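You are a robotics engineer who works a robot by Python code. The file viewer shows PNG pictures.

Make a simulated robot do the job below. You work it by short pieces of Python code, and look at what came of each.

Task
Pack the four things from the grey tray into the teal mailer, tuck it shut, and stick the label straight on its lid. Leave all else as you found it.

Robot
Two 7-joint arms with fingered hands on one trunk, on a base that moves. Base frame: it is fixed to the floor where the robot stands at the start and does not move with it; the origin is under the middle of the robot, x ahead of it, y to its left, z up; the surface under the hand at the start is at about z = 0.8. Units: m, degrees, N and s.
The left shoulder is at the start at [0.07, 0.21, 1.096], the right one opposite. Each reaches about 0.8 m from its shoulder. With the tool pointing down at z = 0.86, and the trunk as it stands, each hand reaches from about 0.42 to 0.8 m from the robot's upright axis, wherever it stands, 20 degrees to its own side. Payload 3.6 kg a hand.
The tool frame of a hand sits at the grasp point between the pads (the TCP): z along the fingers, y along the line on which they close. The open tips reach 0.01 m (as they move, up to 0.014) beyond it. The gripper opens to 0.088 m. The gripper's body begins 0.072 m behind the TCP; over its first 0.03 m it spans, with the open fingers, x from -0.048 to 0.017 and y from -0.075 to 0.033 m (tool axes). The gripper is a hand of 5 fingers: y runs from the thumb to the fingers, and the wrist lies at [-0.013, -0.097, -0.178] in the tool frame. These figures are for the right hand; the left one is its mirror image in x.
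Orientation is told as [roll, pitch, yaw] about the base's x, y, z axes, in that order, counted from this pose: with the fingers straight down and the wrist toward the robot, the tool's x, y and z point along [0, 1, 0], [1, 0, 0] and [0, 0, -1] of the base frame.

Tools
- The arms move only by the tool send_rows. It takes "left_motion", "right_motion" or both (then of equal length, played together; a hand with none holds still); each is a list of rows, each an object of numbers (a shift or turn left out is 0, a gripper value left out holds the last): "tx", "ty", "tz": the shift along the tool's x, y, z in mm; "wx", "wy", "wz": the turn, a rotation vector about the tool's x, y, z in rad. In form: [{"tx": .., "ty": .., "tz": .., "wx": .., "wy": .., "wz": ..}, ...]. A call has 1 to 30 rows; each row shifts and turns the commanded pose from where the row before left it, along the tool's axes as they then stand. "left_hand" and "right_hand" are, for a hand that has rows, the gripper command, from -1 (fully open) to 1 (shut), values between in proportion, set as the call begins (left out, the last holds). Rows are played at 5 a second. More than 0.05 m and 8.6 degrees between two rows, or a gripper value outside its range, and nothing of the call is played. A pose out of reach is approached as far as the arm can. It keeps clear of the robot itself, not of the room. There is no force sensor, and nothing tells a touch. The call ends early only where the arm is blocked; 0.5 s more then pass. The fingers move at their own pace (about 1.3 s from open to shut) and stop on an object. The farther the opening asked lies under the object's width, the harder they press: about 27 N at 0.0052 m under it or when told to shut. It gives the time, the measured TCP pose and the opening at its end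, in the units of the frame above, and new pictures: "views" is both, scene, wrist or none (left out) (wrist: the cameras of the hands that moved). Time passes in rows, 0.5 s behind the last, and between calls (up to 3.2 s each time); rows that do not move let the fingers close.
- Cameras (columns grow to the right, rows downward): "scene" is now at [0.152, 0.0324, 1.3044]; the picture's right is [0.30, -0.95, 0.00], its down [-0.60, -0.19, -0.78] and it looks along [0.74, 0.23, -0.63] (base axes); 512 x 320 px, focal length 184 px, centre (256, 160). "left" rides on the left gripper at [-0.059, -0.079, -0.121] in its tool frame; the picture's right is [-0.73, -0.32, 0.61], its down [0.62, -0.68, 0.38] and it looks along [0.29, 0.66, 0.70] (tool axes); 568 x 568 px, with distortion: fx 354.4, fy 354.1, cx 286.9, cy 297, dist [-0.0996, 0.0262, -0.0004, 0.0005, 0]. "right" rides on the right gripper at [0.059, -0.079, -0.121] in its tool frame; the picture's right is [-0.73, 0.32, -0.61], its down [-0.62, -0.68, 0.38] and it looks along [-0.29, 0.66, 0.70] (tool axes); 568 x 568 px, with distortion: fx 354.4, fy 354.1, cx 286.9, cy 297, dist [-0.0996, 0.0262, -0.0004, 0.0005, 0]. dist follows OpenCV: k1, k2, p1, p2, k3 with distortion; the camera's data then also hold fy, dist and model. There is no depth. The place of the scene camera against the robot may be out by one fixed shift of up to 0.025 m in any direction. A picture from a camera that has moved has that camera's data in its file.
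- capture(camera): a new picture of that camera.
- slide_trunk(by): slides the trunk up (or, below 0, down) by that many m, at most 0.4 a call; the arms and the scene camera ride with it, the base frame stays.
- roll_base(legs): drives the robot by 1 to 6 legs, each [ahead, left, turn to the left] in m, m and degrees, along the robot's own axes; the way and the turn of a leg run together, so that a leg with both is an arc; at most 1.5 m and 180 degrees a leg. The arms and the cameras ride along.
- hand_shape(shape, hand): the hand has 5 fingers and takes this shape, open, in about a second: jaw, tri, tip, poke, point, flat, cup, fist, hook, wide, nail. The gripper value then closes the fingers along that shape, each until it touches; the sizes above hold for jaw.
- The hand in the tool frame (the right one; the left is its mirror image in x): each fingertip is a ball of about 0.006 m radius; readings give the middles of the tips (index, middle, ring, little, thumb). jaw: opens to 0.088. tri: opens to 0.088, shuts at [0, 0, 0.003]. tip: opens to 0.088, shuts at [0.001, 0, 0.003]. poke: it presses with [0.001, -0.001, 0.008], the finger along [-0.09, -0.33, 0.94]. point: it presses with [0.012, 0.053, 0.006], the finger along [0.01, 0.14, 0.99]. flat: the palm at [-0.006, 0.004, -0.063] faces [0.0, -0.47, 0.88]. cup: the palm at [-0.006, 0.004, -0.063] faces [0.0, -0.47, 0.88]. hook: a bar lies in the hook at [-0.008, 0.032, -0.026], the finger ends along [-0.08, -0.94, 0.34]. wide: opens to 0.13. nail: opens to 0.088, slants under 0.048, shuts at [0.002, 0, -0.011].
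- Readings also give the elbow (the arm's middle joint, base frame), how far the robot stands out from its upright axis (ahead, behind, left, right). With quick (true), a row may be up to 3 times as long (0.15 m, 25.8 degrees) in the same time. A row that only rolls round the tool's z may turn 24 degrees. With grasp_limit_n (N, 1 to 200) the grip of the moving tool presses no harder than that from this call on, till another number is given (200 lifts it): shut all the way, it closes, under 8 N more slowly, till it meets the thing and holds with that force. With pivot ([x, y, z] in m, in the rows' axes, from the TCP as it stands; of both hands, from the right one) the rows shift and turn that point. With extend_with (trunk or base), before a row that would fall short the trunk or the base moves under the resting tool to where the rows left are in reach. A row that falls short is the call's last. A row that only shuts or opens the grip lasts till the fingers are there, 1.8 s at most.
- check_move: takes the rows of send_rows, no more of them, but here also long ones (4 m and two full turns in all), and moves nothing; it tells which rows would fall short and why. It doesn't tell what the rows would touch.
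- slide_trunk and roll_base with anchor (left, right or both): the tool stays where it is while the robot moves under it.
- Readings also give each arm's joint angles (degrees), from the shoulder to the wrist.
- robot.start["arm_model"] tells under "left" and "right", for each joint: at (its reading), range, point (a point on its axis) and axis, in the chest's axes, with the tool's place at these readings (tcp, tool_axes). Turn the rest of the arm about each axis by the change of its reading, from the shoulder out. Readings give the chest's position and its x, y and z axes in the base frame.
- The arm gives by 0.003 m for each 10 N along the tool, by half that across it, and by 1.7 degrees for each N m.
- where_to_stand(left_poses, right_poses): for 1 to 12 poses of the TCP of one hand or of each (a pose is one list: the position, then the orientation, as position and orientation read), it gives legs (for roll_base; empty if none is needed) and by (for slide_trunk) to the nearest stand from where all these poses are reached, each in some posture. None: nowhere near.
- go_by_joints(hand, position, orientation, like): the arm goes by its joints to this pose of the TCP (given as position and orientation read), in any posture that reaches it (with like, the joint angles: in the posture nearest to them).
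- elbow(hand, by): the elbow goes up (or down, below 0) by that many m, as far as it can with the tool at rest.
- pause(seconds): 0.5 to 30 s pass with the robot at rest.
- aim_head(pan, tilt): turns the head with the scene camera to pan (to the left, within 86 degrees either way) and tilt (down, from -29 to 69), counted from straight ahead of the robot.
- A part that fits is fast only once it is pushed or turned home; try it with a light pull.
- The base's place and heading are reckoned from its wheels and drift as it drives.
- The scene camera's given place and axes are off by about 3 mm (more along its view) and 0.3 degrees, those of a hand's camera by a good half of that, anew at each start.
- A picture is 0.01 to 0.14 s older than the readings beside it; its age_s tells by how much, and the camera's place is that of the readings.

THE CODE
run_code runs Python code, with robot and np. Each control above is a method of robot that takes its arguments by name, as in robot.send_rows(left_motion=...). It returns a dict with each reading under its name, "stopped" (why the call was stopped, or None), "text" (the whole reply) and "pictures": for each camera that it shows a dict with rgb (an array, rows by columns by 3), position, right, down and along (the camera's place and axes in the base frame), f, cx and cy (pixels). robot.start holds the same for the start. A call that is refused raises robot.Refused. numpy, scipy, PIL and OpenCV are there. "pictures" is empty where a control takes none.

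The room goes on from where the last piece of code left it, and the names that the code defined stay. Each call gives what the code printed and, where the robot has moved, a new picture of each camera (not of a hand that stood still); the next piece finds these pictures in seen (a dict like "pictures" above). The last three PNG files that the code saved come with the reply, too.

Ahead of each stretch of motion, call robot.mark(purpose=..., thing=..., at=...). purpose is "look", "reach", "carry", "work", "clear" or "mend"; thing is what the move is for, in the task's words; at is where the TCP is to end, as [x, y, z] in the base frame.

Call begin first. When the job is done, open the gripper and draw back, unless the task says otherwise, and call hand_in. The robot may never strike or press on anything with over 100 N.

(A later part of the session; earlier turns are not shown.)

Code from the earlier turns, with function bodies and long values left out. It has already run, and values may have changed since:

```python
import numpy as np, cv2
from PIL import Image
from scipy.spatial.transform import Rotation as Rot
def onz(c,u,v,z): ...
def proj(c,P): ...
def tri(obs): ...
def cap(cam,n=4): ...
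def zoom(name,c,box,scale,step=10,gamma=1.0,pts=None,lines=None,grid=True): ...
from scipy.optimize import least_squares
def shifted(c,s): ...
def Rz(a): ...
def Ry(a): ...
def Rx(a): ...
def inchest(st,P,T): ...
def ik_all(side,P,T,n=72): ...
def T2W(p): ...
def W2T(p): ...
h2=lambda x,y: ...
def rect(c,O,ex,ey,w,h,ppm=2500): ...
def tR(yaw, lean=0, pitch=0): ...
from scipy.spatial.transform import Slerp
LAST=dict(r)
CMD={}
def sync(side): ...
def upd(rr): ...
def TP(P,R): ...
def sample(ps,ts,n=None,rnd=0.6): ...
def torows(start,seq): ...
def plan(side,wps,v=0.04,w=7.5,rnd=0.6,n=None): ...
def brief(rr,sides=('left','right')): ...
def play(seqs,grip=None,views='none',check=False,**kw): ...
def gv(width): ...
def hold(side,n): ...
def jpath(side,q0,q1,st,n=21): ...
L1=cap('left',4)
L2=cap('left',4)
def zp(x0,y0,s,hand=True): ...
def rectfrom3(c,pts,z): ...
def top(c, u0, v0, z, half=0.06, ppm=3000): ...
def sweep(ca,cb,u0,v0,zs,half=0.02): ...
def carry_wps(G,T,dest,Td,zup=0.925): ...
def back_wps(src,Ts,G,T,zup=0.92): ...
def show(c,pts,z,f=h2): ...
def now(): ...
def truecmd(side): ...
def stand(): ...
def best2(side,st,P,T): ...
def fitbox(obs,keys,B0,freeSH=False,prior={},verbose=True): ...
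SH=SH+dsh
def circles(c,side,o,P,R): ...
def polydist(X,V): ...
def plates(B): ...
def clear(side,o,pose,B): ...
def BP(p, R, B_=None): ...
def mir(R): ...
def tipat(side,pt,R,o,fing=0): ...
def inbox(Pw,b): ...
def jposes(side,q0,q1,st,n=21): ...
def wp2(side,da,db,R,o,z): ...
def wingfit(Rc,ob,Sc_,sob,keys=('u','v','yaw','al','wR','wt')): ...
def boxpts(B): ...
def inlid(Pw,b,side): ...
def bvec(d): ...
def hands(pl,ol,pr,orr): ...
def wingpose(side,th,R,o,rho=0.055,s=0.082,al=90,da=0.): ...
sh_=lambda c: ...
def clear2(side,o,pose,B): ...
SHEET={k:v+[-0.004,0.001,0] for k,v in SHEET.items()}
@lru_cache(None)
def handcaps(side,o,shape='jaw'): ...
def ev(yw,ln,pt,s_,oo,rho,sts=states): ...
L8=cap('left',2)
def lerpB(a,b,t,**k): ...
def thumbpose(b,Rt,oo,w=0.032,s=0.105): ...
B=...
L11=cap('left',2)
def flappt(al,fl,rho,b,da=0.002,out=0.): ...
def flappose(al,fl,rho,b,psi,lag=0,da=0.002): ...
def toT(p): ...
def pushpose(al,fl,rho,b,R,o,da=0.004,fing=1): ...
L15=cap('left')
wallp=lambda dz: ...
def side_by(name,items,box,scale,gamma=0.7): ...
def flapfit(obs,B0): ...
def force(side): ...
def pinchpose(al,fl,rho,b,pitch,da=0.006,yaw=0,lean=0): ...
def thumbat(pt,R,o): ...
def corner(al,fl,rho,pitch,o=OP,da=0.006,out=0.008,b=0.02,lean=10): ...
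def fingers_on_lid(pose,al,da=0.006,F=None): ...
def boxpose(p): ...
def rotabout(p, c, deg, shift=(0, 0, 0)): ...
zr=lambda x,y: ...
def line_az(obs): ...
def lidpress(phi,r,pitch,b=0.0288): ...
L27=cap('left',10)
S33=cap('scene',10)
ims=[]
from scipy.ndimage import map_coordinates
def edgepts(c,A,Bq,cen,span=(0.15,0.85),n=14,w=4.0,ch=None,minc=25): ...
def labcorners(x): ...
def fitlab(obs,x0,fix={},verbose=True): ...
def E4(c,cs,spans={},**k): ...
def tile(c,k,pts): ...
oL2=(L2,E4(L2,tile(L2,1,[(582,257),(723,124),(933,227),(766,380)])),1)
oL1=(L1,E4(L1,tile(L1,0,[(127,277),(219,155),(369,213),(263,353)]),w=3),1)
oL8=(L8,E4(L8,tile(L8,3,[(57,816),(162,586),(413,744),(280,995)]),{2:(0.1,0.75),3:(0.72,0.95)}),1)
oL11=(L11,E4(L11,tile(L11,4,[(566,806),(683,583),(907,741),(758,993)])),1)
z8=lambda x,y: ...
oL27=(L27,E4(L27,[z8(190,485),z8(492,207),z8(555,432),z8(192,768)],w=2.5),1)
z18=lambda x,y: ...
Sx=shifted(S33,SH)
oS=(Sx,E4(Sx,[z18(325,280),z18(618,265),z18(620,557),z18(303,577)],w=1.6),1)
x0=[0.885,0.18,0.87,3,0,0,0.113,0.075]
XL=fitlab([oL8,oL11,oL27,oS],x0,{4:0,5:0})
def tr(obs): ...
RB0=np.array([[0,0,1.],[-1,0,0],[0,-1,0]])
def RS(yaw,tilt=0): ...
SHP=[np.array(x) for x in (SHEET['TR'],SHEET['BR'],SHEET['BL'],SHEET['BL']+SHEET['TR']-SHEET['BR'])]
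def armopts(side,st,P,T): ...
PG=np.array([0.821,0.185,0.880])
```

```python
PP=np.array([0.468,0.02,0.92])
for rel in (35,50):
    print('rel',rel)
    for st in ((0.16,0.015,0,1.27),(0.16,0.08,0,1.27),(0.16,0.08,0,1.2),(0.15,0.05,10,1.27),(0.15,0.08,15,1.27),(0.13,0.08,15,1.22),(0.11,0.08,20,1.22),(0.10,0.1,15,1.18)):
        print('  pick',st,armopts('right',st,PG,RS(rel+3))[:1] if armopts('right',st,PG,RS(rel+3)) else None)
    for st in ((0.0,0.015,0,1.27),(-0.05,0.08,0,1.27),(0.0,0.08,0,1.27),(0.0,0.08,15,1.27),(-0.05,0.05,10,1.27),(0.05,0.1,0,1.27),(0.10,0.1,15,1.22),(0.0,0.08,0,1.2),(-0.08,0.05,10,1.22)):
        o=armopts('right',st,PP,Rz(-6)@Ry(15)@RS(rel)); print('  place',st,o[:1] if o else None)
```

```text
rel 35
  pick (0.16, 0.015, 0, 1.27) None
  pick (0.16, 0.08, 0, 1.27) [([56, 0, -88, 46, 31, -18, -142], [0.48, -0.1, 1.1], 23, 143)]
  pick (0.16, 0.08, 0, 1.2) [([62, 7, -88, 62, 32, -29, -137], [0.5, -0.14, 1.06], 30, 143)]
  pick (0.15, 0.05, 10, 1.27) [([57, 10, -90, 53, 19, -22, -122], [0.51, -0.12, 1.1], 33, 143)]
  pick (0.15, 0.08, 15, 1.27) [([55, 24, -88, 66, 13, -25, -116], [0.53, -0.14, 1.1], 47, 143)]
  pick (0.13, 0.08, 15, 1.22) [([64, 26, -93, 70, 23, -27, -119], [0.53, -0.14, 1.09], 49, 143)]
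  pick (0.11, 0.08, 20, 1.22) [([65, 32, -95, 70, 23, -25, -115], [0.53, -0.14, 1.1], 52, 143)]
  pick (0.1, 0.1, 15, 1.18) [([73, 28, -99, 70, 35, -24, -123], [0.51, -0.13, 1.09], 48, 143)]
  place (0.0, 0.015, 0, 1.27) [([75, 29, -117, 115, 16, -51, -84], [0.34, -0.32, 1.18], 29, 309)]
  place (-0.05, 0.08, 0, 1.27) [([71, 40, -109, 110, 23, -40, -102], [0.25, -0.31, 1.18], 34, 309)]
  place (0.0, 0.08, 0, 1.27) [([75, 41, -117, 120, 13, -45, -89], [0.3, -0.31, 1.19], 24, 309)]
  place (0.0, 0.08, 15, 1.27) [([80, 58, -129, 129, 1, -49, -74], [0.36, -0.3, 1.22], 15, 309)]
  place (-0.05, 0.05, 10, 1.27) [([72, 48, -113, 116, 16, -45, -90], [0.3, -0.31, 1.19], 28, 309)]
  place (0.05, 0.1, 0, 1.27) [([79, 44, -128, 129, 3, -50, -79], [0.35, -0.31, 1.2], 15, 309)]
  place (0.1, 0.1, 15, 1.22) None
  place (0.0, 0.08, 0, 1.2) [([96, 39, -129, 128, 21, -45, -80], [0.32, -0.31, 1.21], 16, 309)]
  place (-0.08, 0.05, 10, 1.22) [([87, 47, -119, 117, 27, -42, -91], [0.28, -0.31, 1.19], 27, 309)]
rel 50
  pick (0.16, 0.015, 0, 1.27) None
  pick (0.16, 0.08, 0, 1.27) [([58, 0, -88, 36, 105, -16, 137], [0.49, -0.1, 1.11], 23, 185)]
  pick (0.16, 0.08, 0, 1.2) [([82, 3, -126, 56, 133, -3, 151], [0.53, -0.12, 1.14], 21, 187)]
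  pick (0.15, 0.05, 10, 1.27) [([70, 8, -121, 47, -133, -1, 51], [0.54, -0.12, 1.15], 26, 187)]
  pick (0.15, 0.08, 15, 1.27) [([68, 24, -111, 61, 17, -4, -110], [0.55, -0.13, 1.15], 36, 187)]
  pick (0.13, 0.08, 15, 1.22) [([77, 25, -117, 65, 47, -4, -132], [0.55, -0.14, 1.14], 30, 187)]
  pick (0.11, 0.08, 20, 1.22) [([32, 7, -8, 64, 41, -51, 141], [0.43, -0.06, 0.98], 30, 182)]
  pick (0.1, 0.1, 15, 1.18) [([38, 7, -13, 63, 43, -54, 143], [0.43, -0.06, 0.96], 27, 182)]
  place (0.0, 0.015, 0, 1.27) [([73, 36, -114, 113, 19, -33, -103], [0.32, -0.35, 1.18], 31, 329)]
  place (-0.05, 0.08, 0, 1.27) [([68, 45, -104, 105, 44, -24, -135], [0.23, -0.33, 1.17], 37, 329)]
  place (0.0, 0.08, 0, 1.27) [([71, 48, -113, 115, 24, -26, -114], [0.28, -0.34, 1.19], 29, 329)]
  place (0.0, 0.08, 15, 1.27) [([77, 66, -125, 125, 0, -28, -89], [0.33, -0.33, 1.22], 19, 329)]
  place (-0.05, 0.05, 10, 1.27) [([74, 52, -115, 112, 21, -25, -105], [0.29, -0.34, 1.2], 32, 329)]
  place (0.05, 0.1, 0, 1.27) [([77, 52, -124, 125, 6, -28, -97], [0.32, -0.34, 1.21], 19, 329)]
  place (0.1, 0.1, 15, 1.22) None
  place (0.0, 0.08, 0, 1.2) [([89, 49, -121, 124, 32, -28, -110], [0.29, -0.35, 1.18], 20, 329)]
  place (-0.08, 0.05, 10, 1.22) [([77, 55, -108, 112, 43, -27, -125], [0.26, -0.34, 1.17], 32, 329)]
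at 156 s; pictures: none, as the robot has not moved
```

```python
names=[k for k,v in globals().items() if isinstance(v,dict) and 'rgb' in v and 'along' in v]
O=T2W(SHEET['BL']+SHEET['TR']-SHEET['BR']); ex=T2W(SHEET['BR']-SHEET['BL']); W_=np.linalg.norm(ex); ex/=W_; ey=T2W(SHEET['BR']-SHEET['TR']); H_=np.linalg.norm(ey); ey/=H_
pt=O+ex*W_*0.75+ey*H_*0.8; sc=[]
for k in names:
    c=globals()[k]; d=pt-np.array(c['position'])
    if d@np.array(c['along'])<0.05: continue
    q=proj(c,np.array([pt,pt+ex*0.01,pt+ey*0.01])); h,w=c['rgb'].shape[:2]
    if 20<q[0][0]<w-20 and 20<q[0][1]<h-20 and d@np.array(c['along'])/np.linalg.norm(d)>0.6: sc.append((abs(np.cross(q[1]-q[0],q[2]-q[0])),k))
sc.sort(reverse=True); print(sc[:12])
ims=[np.clip(rect(globals()[k],O+ex*W_*0.4+ey*H_*0.35,ex,ey,W_*0.62,H_*0.67,2000),0,255).astype(np.uint8) for _,k in sc[:6]]
Image.fromarray(np.concatenate([np.concatenate(ims[:3],1),np.concatenate(ims[3:],1)],0)).save('a.png')
```

```text
Traceback (most recent call last):
  File "code111", line 5, in <module>
    c=globals()[k]; d=pt-np.array(c['position'])
                                  ~^^^^^^^^^^^^
TypeError: 'int' object is not subscriptable
at 156 s; pictures: none, as the robot has not moved
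```

```python
import re
names=[k for k in list(globals()) if re.fullmatch(r'[LRS]\d+',k) and isinstance(globals()[k],dict) and 'rgb' in globals()[k]]
sc=[]
for nm in names:
    c=globals()[nm]; d=pt-np.array(c['position'])
    if d@np.array(c['along'])/np.linalg.norm(d)<0.6: continue
    q=proj(c,np.array([pt,pt+ex*0.01,pt+ey*0.01])); h,w=c['rgb'].shape[:2]
    if 20<q[0][0]<w-20 and 20<q[0][1]<h-20: sc.append((round(abs(np.linalg.det(q[1:]-q[0])),1),nm))
sc.sort(reverse=True); print(sc[:14])
ims=[np.clip(rect(globals()[nm],O+ex*W_*0.4+ey*H_*0.35,ex,ey,W_*0.62,H_*0.67,2000),0,255).astype(np.uint8) for _,nm in sc[:6]]
Image.fromarray(np.concatenate([np.concatenate(ims[:3],1),np.concatenate(ims[3:],1)],0)).save('a.png')
```

```text
[(np.float64(132.8), 'L0'), (np.float64(71.2), 'L1'), (np.float64(53.9), 'L9'), (np.float64(29.8), 'R5'), (np.float64(25.3), 'R13'), (np.float64(22.2), 'R16'), (np.float64(20.2), 'R6'), (np.float64(17.0), 'S1'), (np.float64(16.0), 'R47'), (np.float64(15.9), 'R36'), (np.float64(15.8), 'R45'), (np.float64(15.8), 'R44'), (np.float64(15.8), 'R40'), (np.float64(15.8), 'R39')]
at 156 s; pictures: a.png
```

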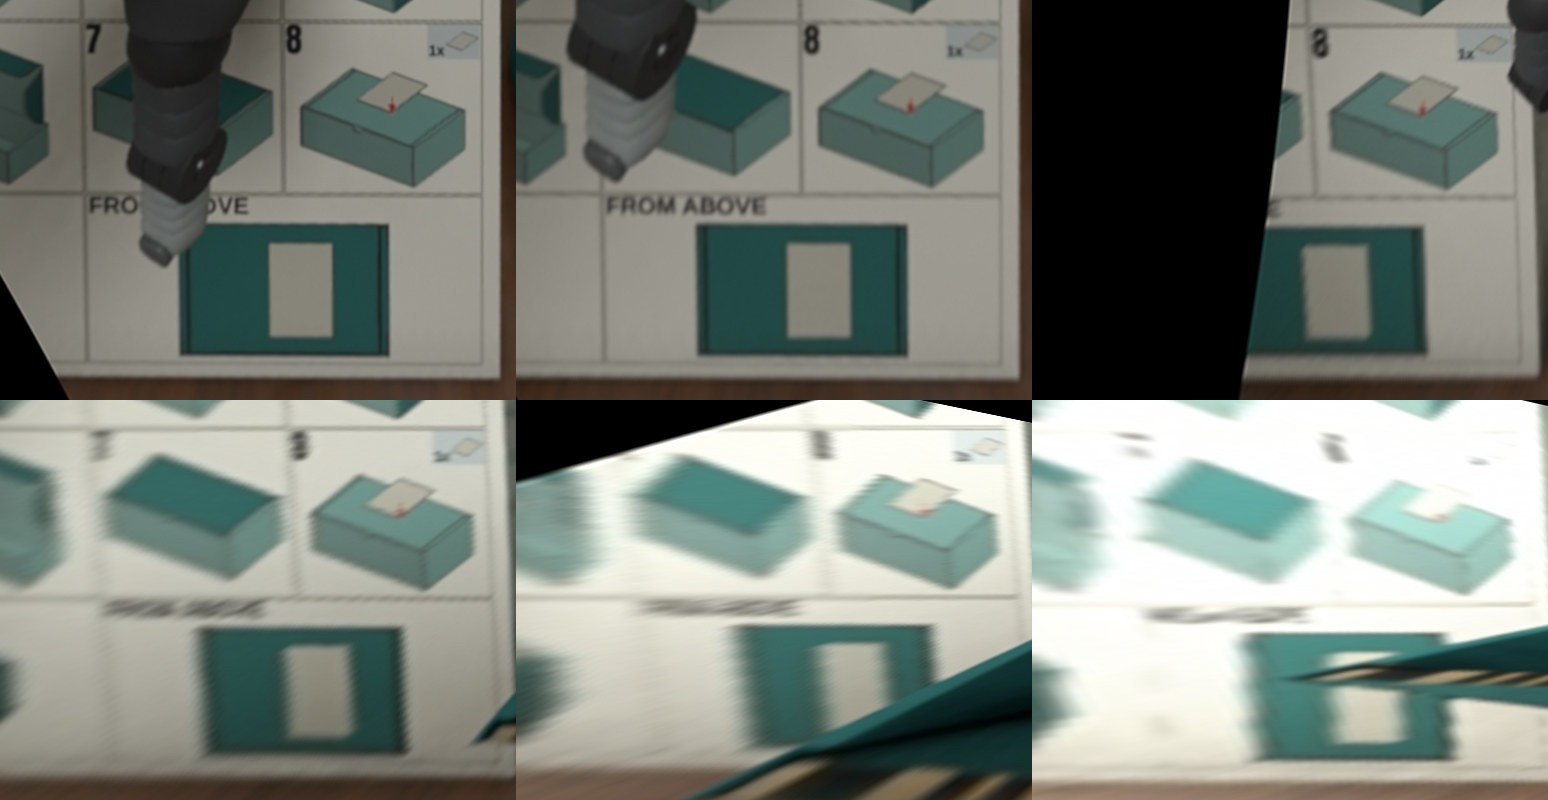

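```python
ST1=(0.135,0.08,15.,1.272); st=stand(); print(st)
def ride(P,R,a,b):   # table pose at stand a -> the same arm pose at stand b
    Q=Rz(b[2]-a[2]); return np.array([b[0],b[1],0])+Q@(np.array(P)-[a[0],a[1],0]),Q@R
REL=38
hovT=ride([0.745,0.125,0.965],RS(REL+3),ST1,st); print(hovT[0])
parkT=(np.array([0.35,0.17,1.02]),tR(-30,5,15))
print(armopts('right',ST1,PG,RS(REL+3)),armopts('right',st,*hovT),best2('left',st,*parkT))
pk=ride(*parkT,st,ST1); print(pk[0],clear('left',0.012,TP(*pk),B)['sheet'],armopts('left',ST1,*pk))
P,R=CMD['left']
wl=[(P+T2W([-0.003,0,0.025]),R,0.015),TP(*parkT)]
sl=plan('left',wl,v=0.03)
midR=Slerp([0,1],Rot.from_matrix([CMD['right'][1],TP(*hovT)[1]]))(0.4).as_matrix()
sr=plan('right',[(T2W([0.49,-0.15,0.975]),midR),TP(*hovT)],v=0.04,w=8.2)
n=max(len(sl),len(sr)); print(len(sl),len(sr)); sl+=[sl[-1]]*(n-len(sl)); sr+=[sr[-1]]*(n-len(sr))
q=np.array(LAST['right_joint angles'])
for p,pl in zip(sr,sl):
    Q,el,m=ik_all('right',*inchest(st,*toT(p)),n=180); i=np.argmin(((Q-q)**2*[2,2,2,1,1,1,1]).sum(1)-2*m); q=Q[i]
    X=handcaps('right',0.05); Wp=X[0]@p[1].T+p[0]
    print(q.round(0),round(m[i]),'low',(Wp[:,2]-X[1]).min().round(3),hands(pl,0.056,p,0.05))
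rr=play({'left':sl,'right':sr},check=True)
```

```text
(np.float64(0.010604031180640183), np.float64(0.015040097164580114), np.float64(0.1679969420996006), np.float64(1.2709))
[ 0.6118 -0.0976  0.965 ]
[([56, 22, -88, 60, 22, -19, -127], [0.52, -0.13, 1.11], 45, 152), ([39, 16, -52, 60, -150, 27, 12], [0.47, -0.11, 1.05], 14, 152)] [([71, 44, -103, 102, 12, -35, -103], [0.3, -0.39, 1.18], 42, 366), ([22, 29, -36, 102, -155, 50, 15], [0.21, -0.33, 1.02], 9, 366)] None
[0.4234 0.3167 1.02  ] 91 None
11 21
[  86.   66. -117.  115.  108.  -24.  -46.] 29 low 0.929 149
[  87.   65. -116.  115.  103.  -25.  -45.] 29 low 0.933 148
[  87.   64. -115.  116.   96.  -28.  -44.] 28 low 0.939 154
[  88.   63. -114.  117.   90.  -30.  -44.] 27 low 0.945 168
[  88.   62. -113.  117.   84.  -32.  -45.] 27 low 0.946 177
[  88.   61. -112.  118.   78.  -35.  -47.] 26 low 0.947 186
[  88.   59. -111.  119.   73.  -37.  -49.] 25 low 0.949 197
[  87.   58. -110.  119.   68.  -39.  -52.] 25 low 0.95 211
[  86.   57. -109.  119.   63.  -41.  -55.] 25 low 0.949 227
[  85.   56. -108.  119.   58.  -42.  -58.] 25 low 0.946 237
[  83.   54. -107.  118.   53.  -44.  -61.] 26 low 0.943 237
[  81.   53. -106.  117.   48.  -44.  -66.] 27 low 0.94 236
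[  80.   51. -105.  116.   43.  -45.  -70.] 28 low 0.937 235
[  78.   50. -105.  115.   38.  -45.  -75.] 29 low 0.934 237
[  77.   49. -105.  114.   33.  -45.  -80.] 30 low 0.93 240
[  75.   48. -104.  112.   29.  -44.  -85.] 32 low 0.926 245
[  74.   47. -104.  110.   24.  -42.  -90.] 34 low 0.923 252
[  73.   46. -104.  107.   20.  -40.  -95.] 37 low 0.921 252
[  71.   45. -104.  104.   15.  -37. -100.] 40 low 0.919 253
[  71.   45. -103.  102.   13.  -35. -103.] 42 low 0.917 255
[  71.   44. -103.  102.   12.  -35. -103.] 42 low 0.917 256
{'left': 21, 'right': 21} left hand would fall short: row 8, 9, 10 (row 8: joint 4 at its end (1 is at the shoulder); short by 0.015 m and 2.0 degrees; the last pose is in reach with the trunk moved by 0.1 m; with extend_with the robot looks for a place from which the rows are in reach)
left fingertips at the last pose, as now bent (base frame): [[0.332, 0.232, 1.024], [0.336, 0.246, 1.024], [0.34, 0.259, 1.026], [0.341, 0.272, 1.034], [0.271, 0.256, 1.007]]
right fingertips at the last pose, as now bent (base frame): [[0.624, 0.047, 0.924], [0.614, 0.058, 0.924], [0.603, 0.066, 0.924], [0.585, 0.067, 0.923], [0.62, 0.05, 1.007]]
at 156 s; pictures: scene
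```

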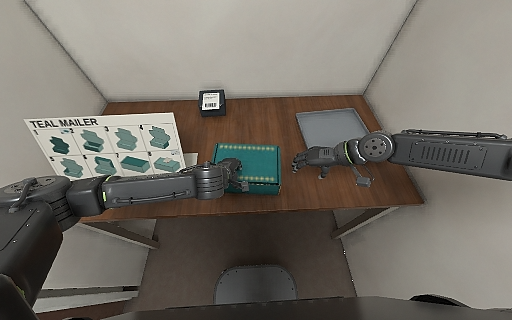

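```python
for Pk,Rk in (([0.34,0.18,0.925],tR(-18,5,22)),([0.35,0.15,0.925],tR(-15,5,15)),([0.33,0.20,0.925],tR(-20,5,28))):
    parkT=(np.array(Pk),Rk); pk=ride(*parkT,st,ST1); print(Pk,best2('left',st,*parkT),pk[0].round(3),clear('left',0.056,TP(*pk),B)['sheet'])
parkT=(np.array([0.335,0.175,0.925]),tR(-18,5,22))
P,R=CMD['left']
sl=plan('left',[(P+T2W([-0.004,0,0.028]),R,0.015),TP(*parkT)],v=0.025)
print(len(sl)); sl+=[sl[-1]]*(len(sr)-len(sl))
rr=play({'left':sl,'right':sr},check=True)
```

```text
[0.34, 0.18, 0.925] (array([-38.2156,   0.3413,   7.0851, 141.6674,  34.7223, -51.576 ,
       -28.9867]), array([-0.0881,  0.23  ,  1.0111]), np.float64(2.3325983528677625)) [0.411 0.324 0.925] 44
[0.35, 0.15, 0.925] (array([-32.1948,  -0.3741,  -2.9784, 142.6662,  14.7737, -60.9347,
       -13.9063]), array([-0.0598,  0.2211,  0.9949]), np.float64(1.3338055912039124)) [0.429 0.297 0.925] 27
[0.33, 0.2, 0.925] (array([-42.2856,   0.4969,  13.7686, 139.1938,  53.4709, -45.9424,
       -44.2488]), array([-0.1065,  0.2341,  1.0241]), np.float64(4.806223811421688)) [0.396 0.341 0.925] 59
11
{'left': 21, 'right': 21} every row is in reach
left fingertips at the last pose, as now bent (base frame): [[0.318, 0.24, 0.933], [0.319, 0.254, 0.933], [0.319, 0.269, 0.935], [0.317, 0.282, 0.943], [0.255, 0.251, 0.908]]
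right fingertips at the last pose, as now bent (base frame): [[0.624, 0.047, 0.924], [0.614, 0.058, 0.924], [0.603, 0.066, 0.924], [0.585, 0.067, 0.923], [0.62, 0.05, 1.007]]
at 156 s; pictures: scene
```

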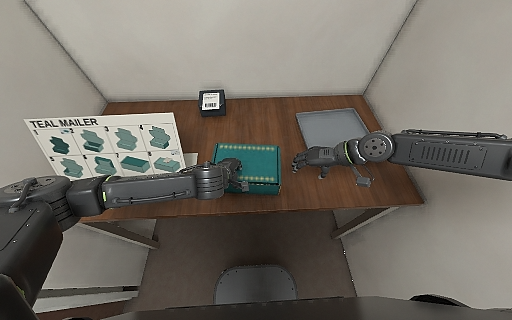

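```python
parkT=(np.array([0.48,0.105,0.945]),tR(-30,5,10))
print(best2('left',st,*parkT),armopts('left',ST1,*parkT),clear('left',0.056,TP(*parkT),B)['sheet'])
P,R=CMD['left']
sl=plan('left',[(P+T2W([-0.003,0,0.028]),R,0.012),TP(*parkT)],v=0.015,w=4)
print(len(sl)); sl+=[sl[-1]]*(len(sr)-len(sl))
print(min(hands(a,0.056,b,0.05) for a,b in zip(sl,sr)))
rr=play({'left':sl,'right':sr},check=True)
robot.mark(purpose='reach',thing='the label on its dispenser',at=[float(x) for x in T2W([0.745,0.125,0.965])])
r=play({'left':sl,'right':sr},grip={'right':gv(0.03)})
S34=cap('scene'); L28=cap('left'); R48=cap('right')
zoom('s.png',S34,(190,110,310,210),9,10,0.7)
zoom('l.png',L28,(0,0,568,568),2,50,0.6)
zoom('r.png',R48,(0,0,568,568),1.6,50,0.6)
```

```text
(array([ 30.3894,  45.2699, -53.0411, 119.6558,  31.2921, -54.7571,
        34.2465]), array([0.2112, 0.4266, 1.0787]), np.float64(24.344200768101672)) [([48, 30, -89, 129, 14, -65, 58], [0.32, 0.48, 1.09], 15, 144)] 90
11
139
{'left': 21, 'right': 21} every row is in reach
left fingertips at the last pose, as now bent (base frame): [[0.474, 0.199, 0.946], [0.478, 0.212, 0.946], [0.482, 0.226, 0.948], [0.484, 0.239, 0.957], [0.411, 0.223, 0.935]]
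right fingertips at the last pose, as now bent (base frame): [[0.624, 0.047, 0.924], [0.614, 0.058, 0.924], [0.603, 0.066, 0.924], [0.585, 0.067, 0.923], [0.62, 0.05, 1.007]]
t 160.5 stopped None chest z 1.2757
  left T [0.4798 0.1039 0.9442] ori [ -4.8 -10.1 -30.4] w 0.0561 err mm [-0.2 -1.1 -0.8] deg 0.4 q [64.9, 51.8, -95.2, 119.3, 24.2, -42.4, 63.7] elb [0.269 0.449 1.181]
  right T [ 0.6105 -0.0977  0.9651] ori [  45.3   89.6 -108.8] w 0.0295 err mm [-1.3 -0.1  0.1] deg 0.5 q [87.4, 37.9, -127.5, 101.7, 1.1, -33.8, -76.5] elb [ 0.335 -0.367  1.243]
  NOTE ["left joints allow a turn about the tool's z of: [30.0, -40.0]", "right joints allow a turn about the tool's z of: [320.0, -60.0]"]
at 161 s; pictures: scene, right, left, s.png, l.png, r.png
```

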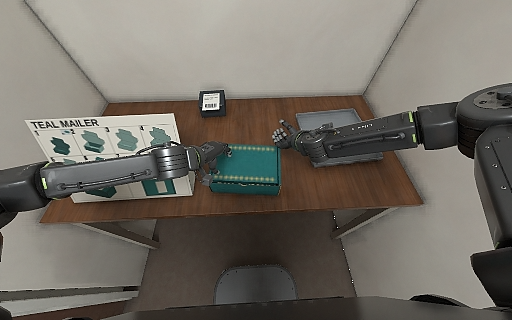

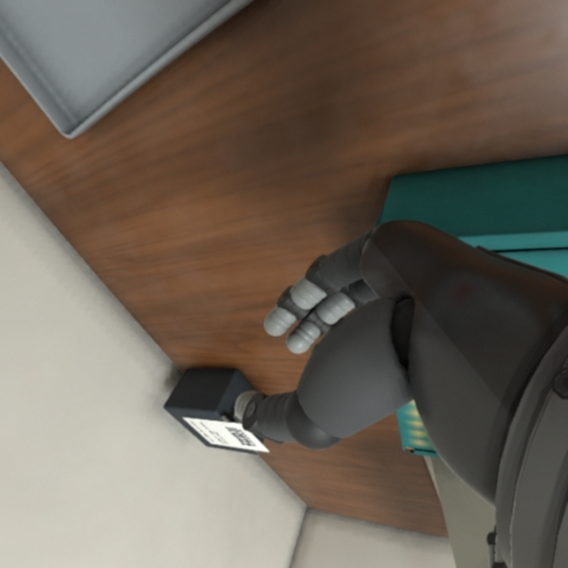

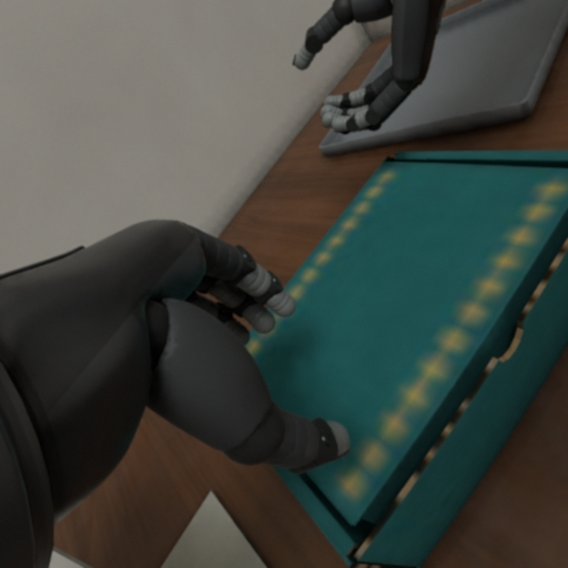

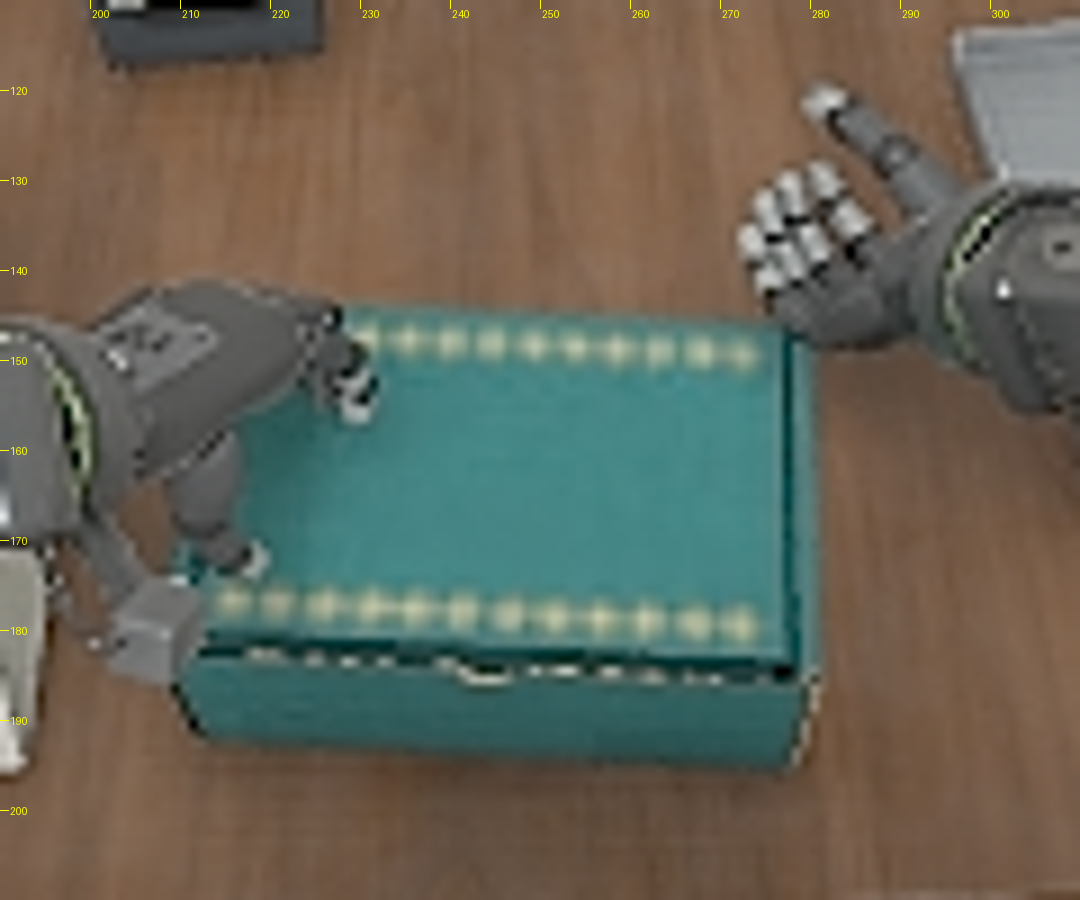

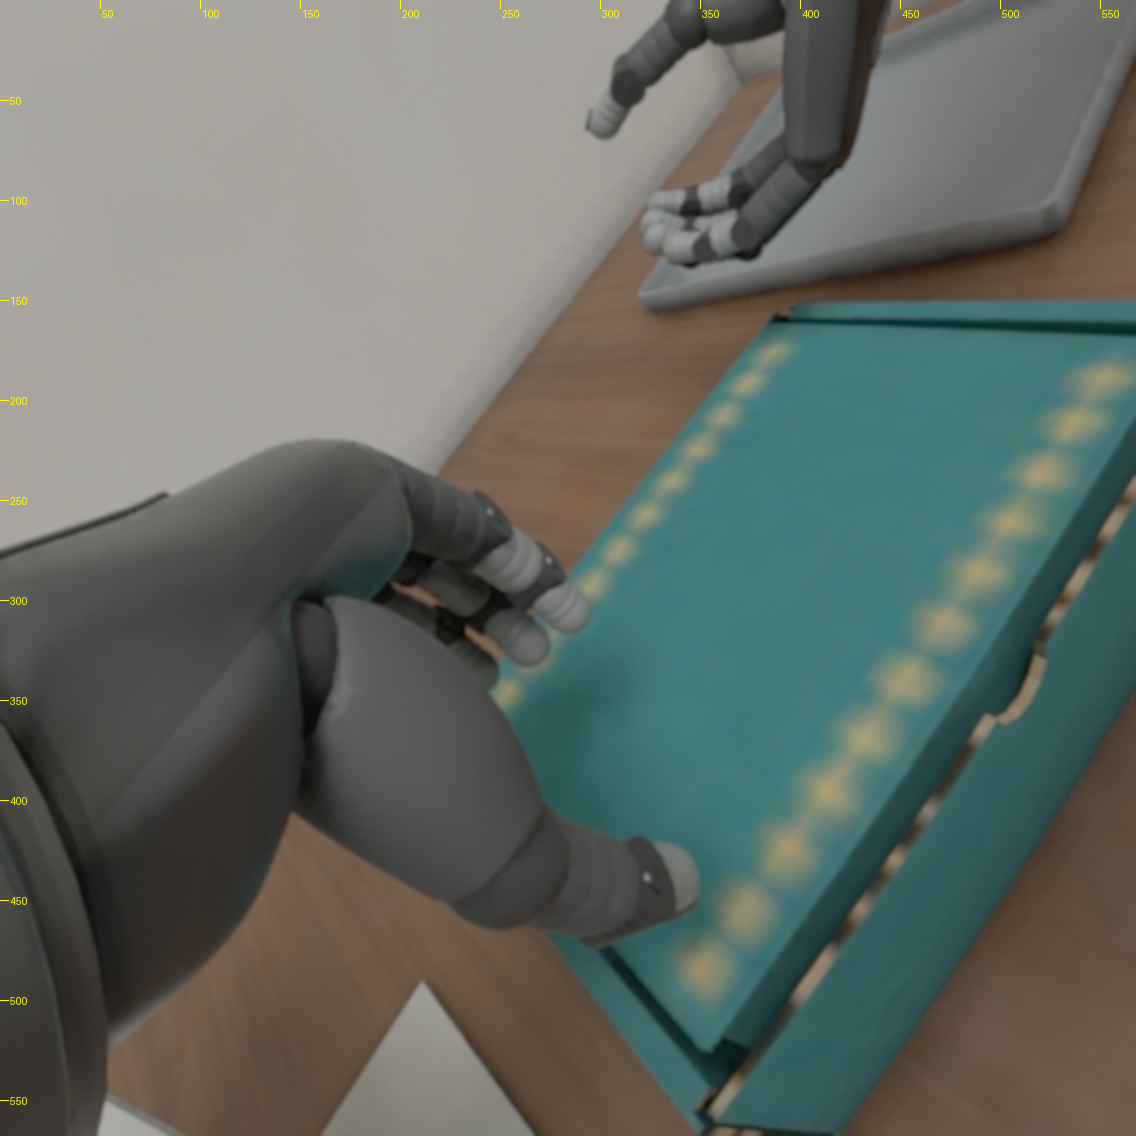

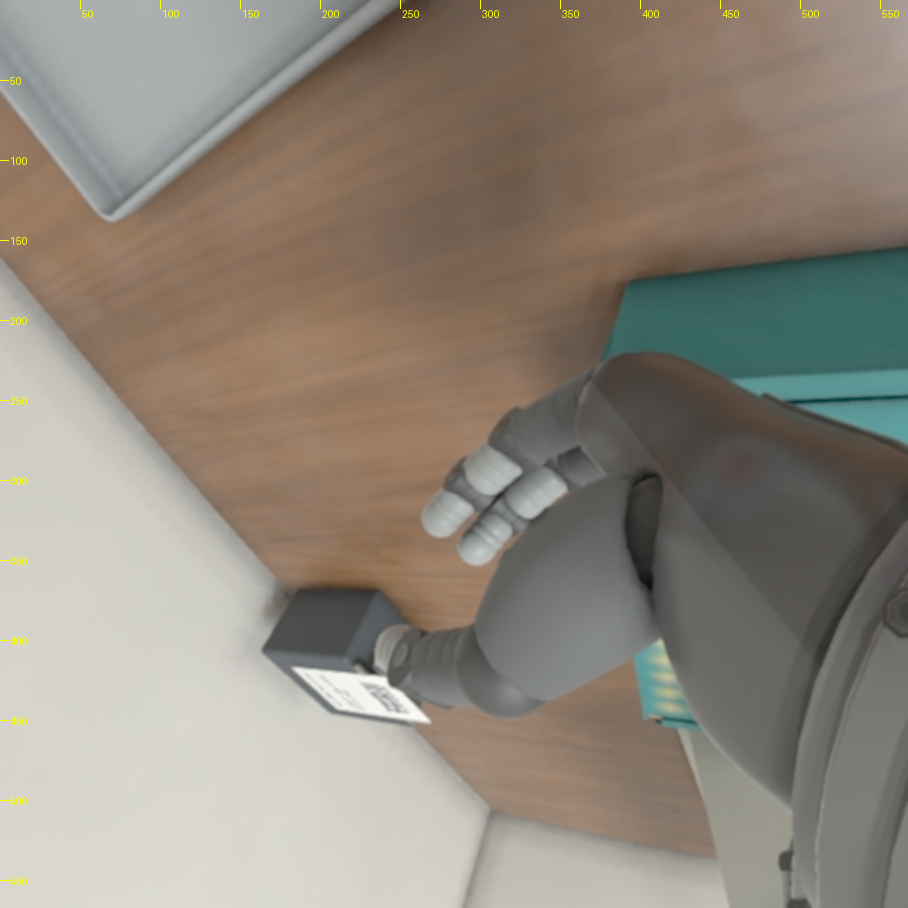

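```python
def legto(tg):
    s=stand(); th=np.radians(tg[2]-s[2]); d=(Rz(-s[2])@[tg[0]-s[0],tg[1]-s[1],0])[:2]
    V=np.array([[np.sin(th),-(1-np.cos(th))],[1-np.cos(th),np.sin(th)]])/th if abs(th)>1e-6 else np.eye(2)
    a=np.linalg.solve(V,d); return [float(a[0]),float(a[1]),float(np.degrees(th))]
leg=legto(ST1); print(leg)
r=robot.roll_base(legs=[leg],anchor='left'); upd(r); sync('left'); sync('right'); brief(r); print(stand()); print(r['text'][:300])
print(truecmd('left'),truecmd('right'))
S35=cap('scene'); R49=cap('right'); L29=cap('left')
LC=labcorners(XL)
zoom('r.png',R49,(0,0,568,568),2,50,0.7,lines=[proj(R49,LC[[0,1,2,3,0]])])
Sx=shifted(S35,Rz(15)@SH); q=proj(Sx,LC).mean(0).astype(int)
zoom('s.png',S35,(q[0]-40,q[1]-30,q[0]+40,q[1]+40),12,10,0.7,lines=[proj(Sx,LC[[0,1,2,3,0]])])
```

```text
[0.13140691225683215, 0.04703608434965249, 14.832003057900398]
t 164.1 stopped None chest z 1.2737
  left T [0.4817 0.104  0.9446] ori [ -5.   -9.9 -30.6] w 0.0561 err mm [0. 0. 0.] deg 0.0 q [58.0, 29.2, -98.2, 128.3, 13.4, -61.9, 67.9] elb [0.348 0.481 1.121]
  right T [0.7454 0.1221 0.965 ] ori [ 53.1  89.6 -86.5] w 0.0295 err mm [0. 0. 0.] deg 0.0 q [87.5, 37.9, -127.5, 101.7, 1.2, -33.8, -76.6] elb [ 0.545 -0.203  1.247]
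(np.float64(0.1361323038309297), np.float64(0.07869489089949515), np.float64(14.676966744571232), np.float64(1.2737))
t: 164.1
left_position: [0.4441, 0.2136, 0.9446]
left_orientation: [-5.0, -9.9, -17.1]
left_width: 0.0561
left_shape: jaw
left_fingertips: [[-0.0055, 0.034, 0.0037], [0.0088, 0.0334, 0.0038], [0.0226, 0.0338, -0.0003], [0.0347, 0.0341, -0.01], [0.0, -0.0346, 0.0033]]
left_joint angles: [58.0, 29.2, 
[ 0.8691 -0.6607 -0.7239] [ 0.0381 -0.8597 -0.6305]
at 164 s; pictures: scene, right, r.png, s.png
```

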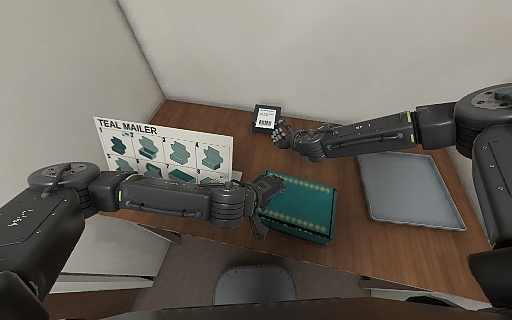

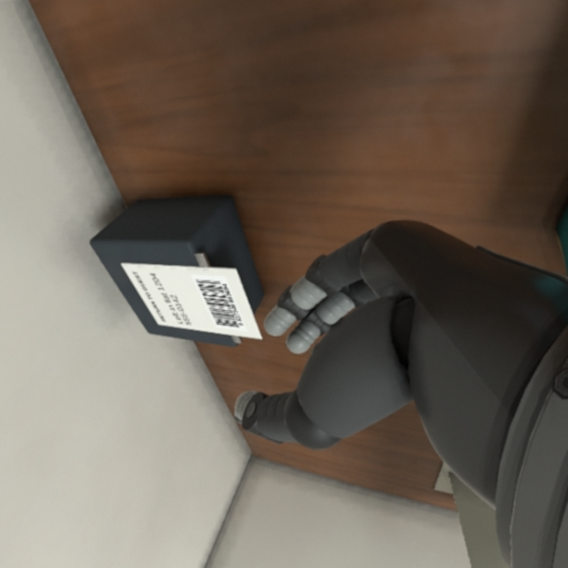

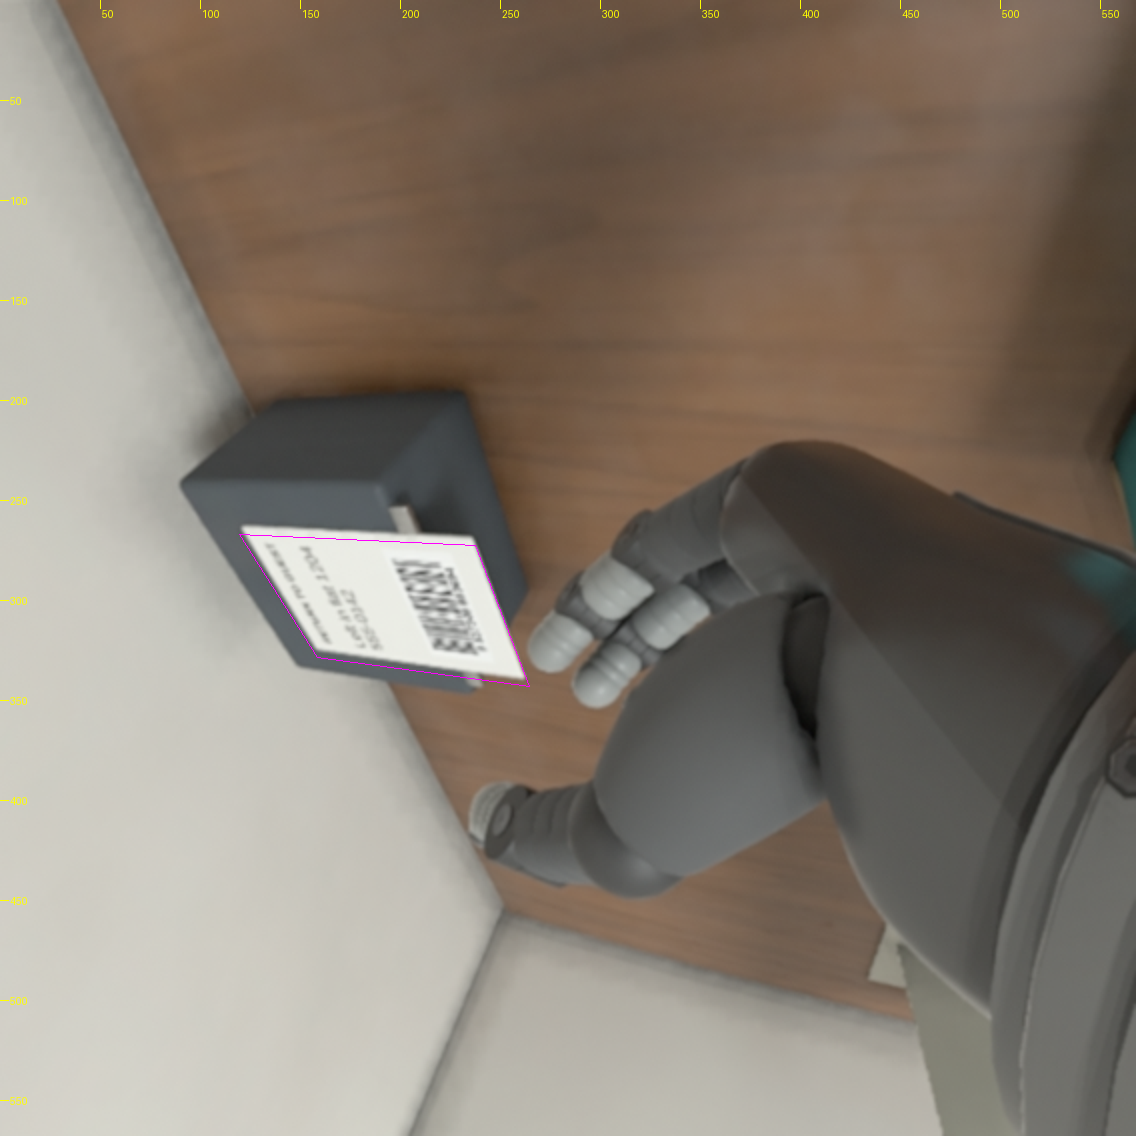

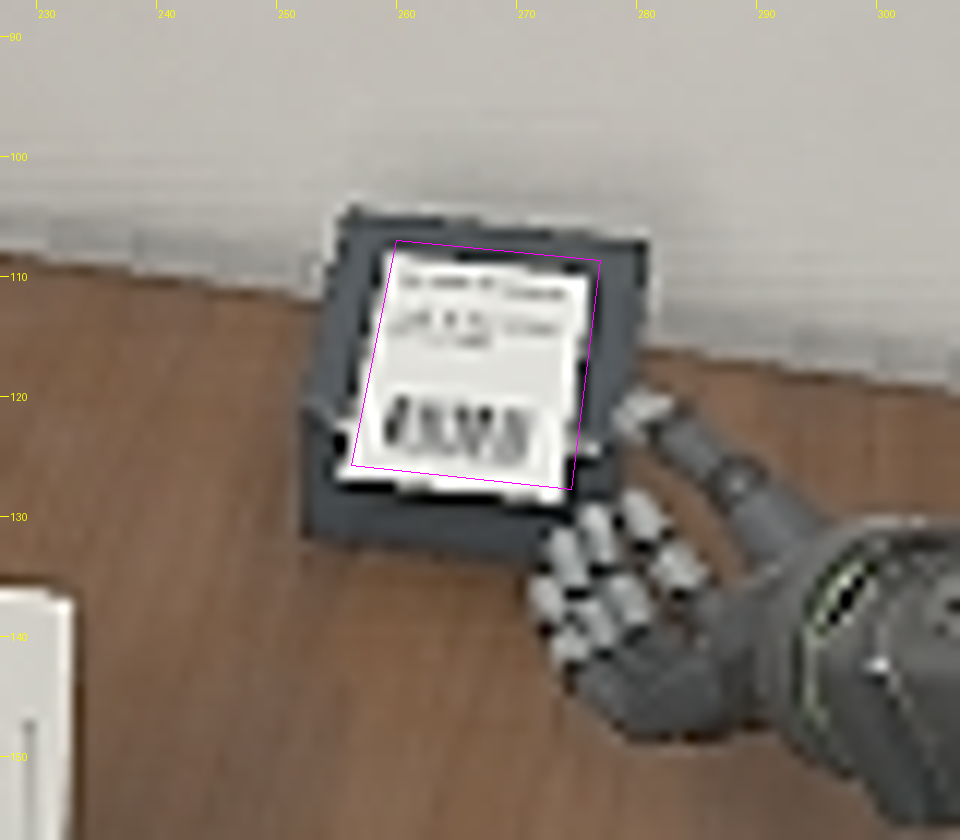

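```python
oR49=(R49,E4(R49,[h2(316,649),h2(243,526),h2(473,537),h2(524,679)],w=3),1)
print({e:len(v) for e,v in oR49[1].items()})
for z in (0.876,0.879,0.882): fitlab([oR49],XL,{2:z,4:0,5:0})
fitlab([oR49],XL,{7:0.0765})
z16=lambda x,y:(x/1.6-0.5,y/1.6-0.5)
oR48=(R48,E4(R48,[z16(332,708),z16(293,667),z16(378,677),z16(430,722)],{1:(0.1,0.6),2:None,3:(0.1,0.9)},w=2.5),1)
fitlab([oR49,oR48],XL,{4:0,5:0})
zoom('r.png',R49,(80,185,290,360),5.5,10,0.6)
```

```text
{0: 14, 1: 14, 2: 14, 3: 14}
[0.871, 0.1879, 0.876, 2.6749, 0.0, 0.0, 0.1153, 0.0773] rms 0.08
[0.8679, 0.1845, 0.879, 2.6749, 0.0, 0.0, 0.1132, 0.0759] rms 0.08
[0.8647, 0.1812, 0.882, 2.6749, 0.0, 0.0, 0.1112, 0.0746] rms 0.08
[0.8705, 0.1872, 0.8766, 2.9632, 0.219, 0.3871, 0.1154, 0.0765] rms 0.07
[0.8695, 0.1863, 0.8775, 2.7571, 0.0, 0.0, 0.1143, 0.0768] rms 0.15
at 164 s; pictures: r.png
```

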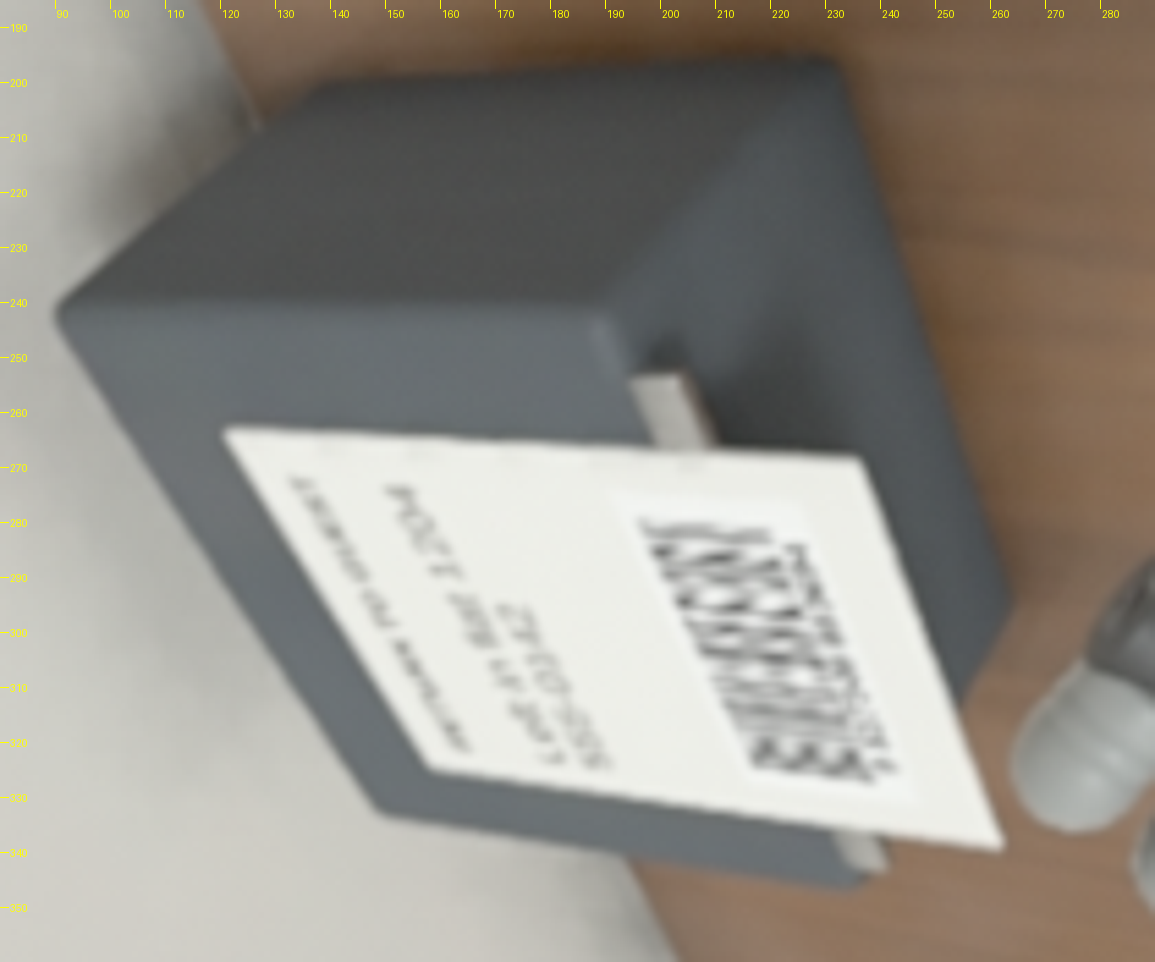

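```python
XL=np.array([0.8695,0.1863,0.8778,2.8,0,0,0.1143,0.0764])
def labgrasp(XL,e=0.011,back=0.,dz=0.):
    R=RS(XL[3]+REL); th=XL[:3]+Rz(XL[3])@[-XL[6]/2+e,0,dz]; return TP(th-R@[0,0,0.003+back],R)
pg=labgrasp(XL,back=0.032)
s=plan('right',[(pg[0]+T2W([-0.012,-0.01,0.015]),pg[1]),pg],v=0.025); print(len(s))
rr=play({'right':s},check=True)
robot.mark(purpose='reach',thing='the label on its dispenser',at=[float(x) for x in labgrasp(XL)[0]])
r=play({'right':s})
print(r['right_fingertips'],truecmd('right'))
R50=cap('right'); LC=labcorners(XL)
zoom('r.png',R50,(0,130,420,550),2.7,25,0.7,lines=[proj(R50,LC[[0,1,2,3,0]])])
```

```text
7
{'right': 7} every row is in reach
right fingertips at the last pose, as now bent (base frame): [[0.744, 0.342, 0.856], [0.732, 0.351, 0.856], [0.719, 0.355, 0.855], [0.704, 0.354, 0.853], [0.739, 0.344, 0.899]]
t 165.9 stopped None chest z 1.2737
  right T [0.7977 0.1597 0.8764] ori [-98.2  89.9 123. ] w 0.0295 err mm [ 0.8 -1.5 -1.4] deg 0.4 q [71.2, 24.4, -119.9, 70.2, -7.9, -20.6, -71.3] elb [ 0.542 -0.134  1.164]
  NOTE ["right joints allow a turn about the tool's z of: [80.0, -100.0]"]
[[0.0047, 0.0205, 0.0041], [-0.0098, 0.021, 0.0044], [-0.0229, 0.022, 0.0003], [-0.0346, 0.0242, -0.0102], [0.0005, -0.0222, 0.002]] [ 0.1298 -0.9594 -0.9   ]
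at 166 s; pictures: scene, right, r.png
```

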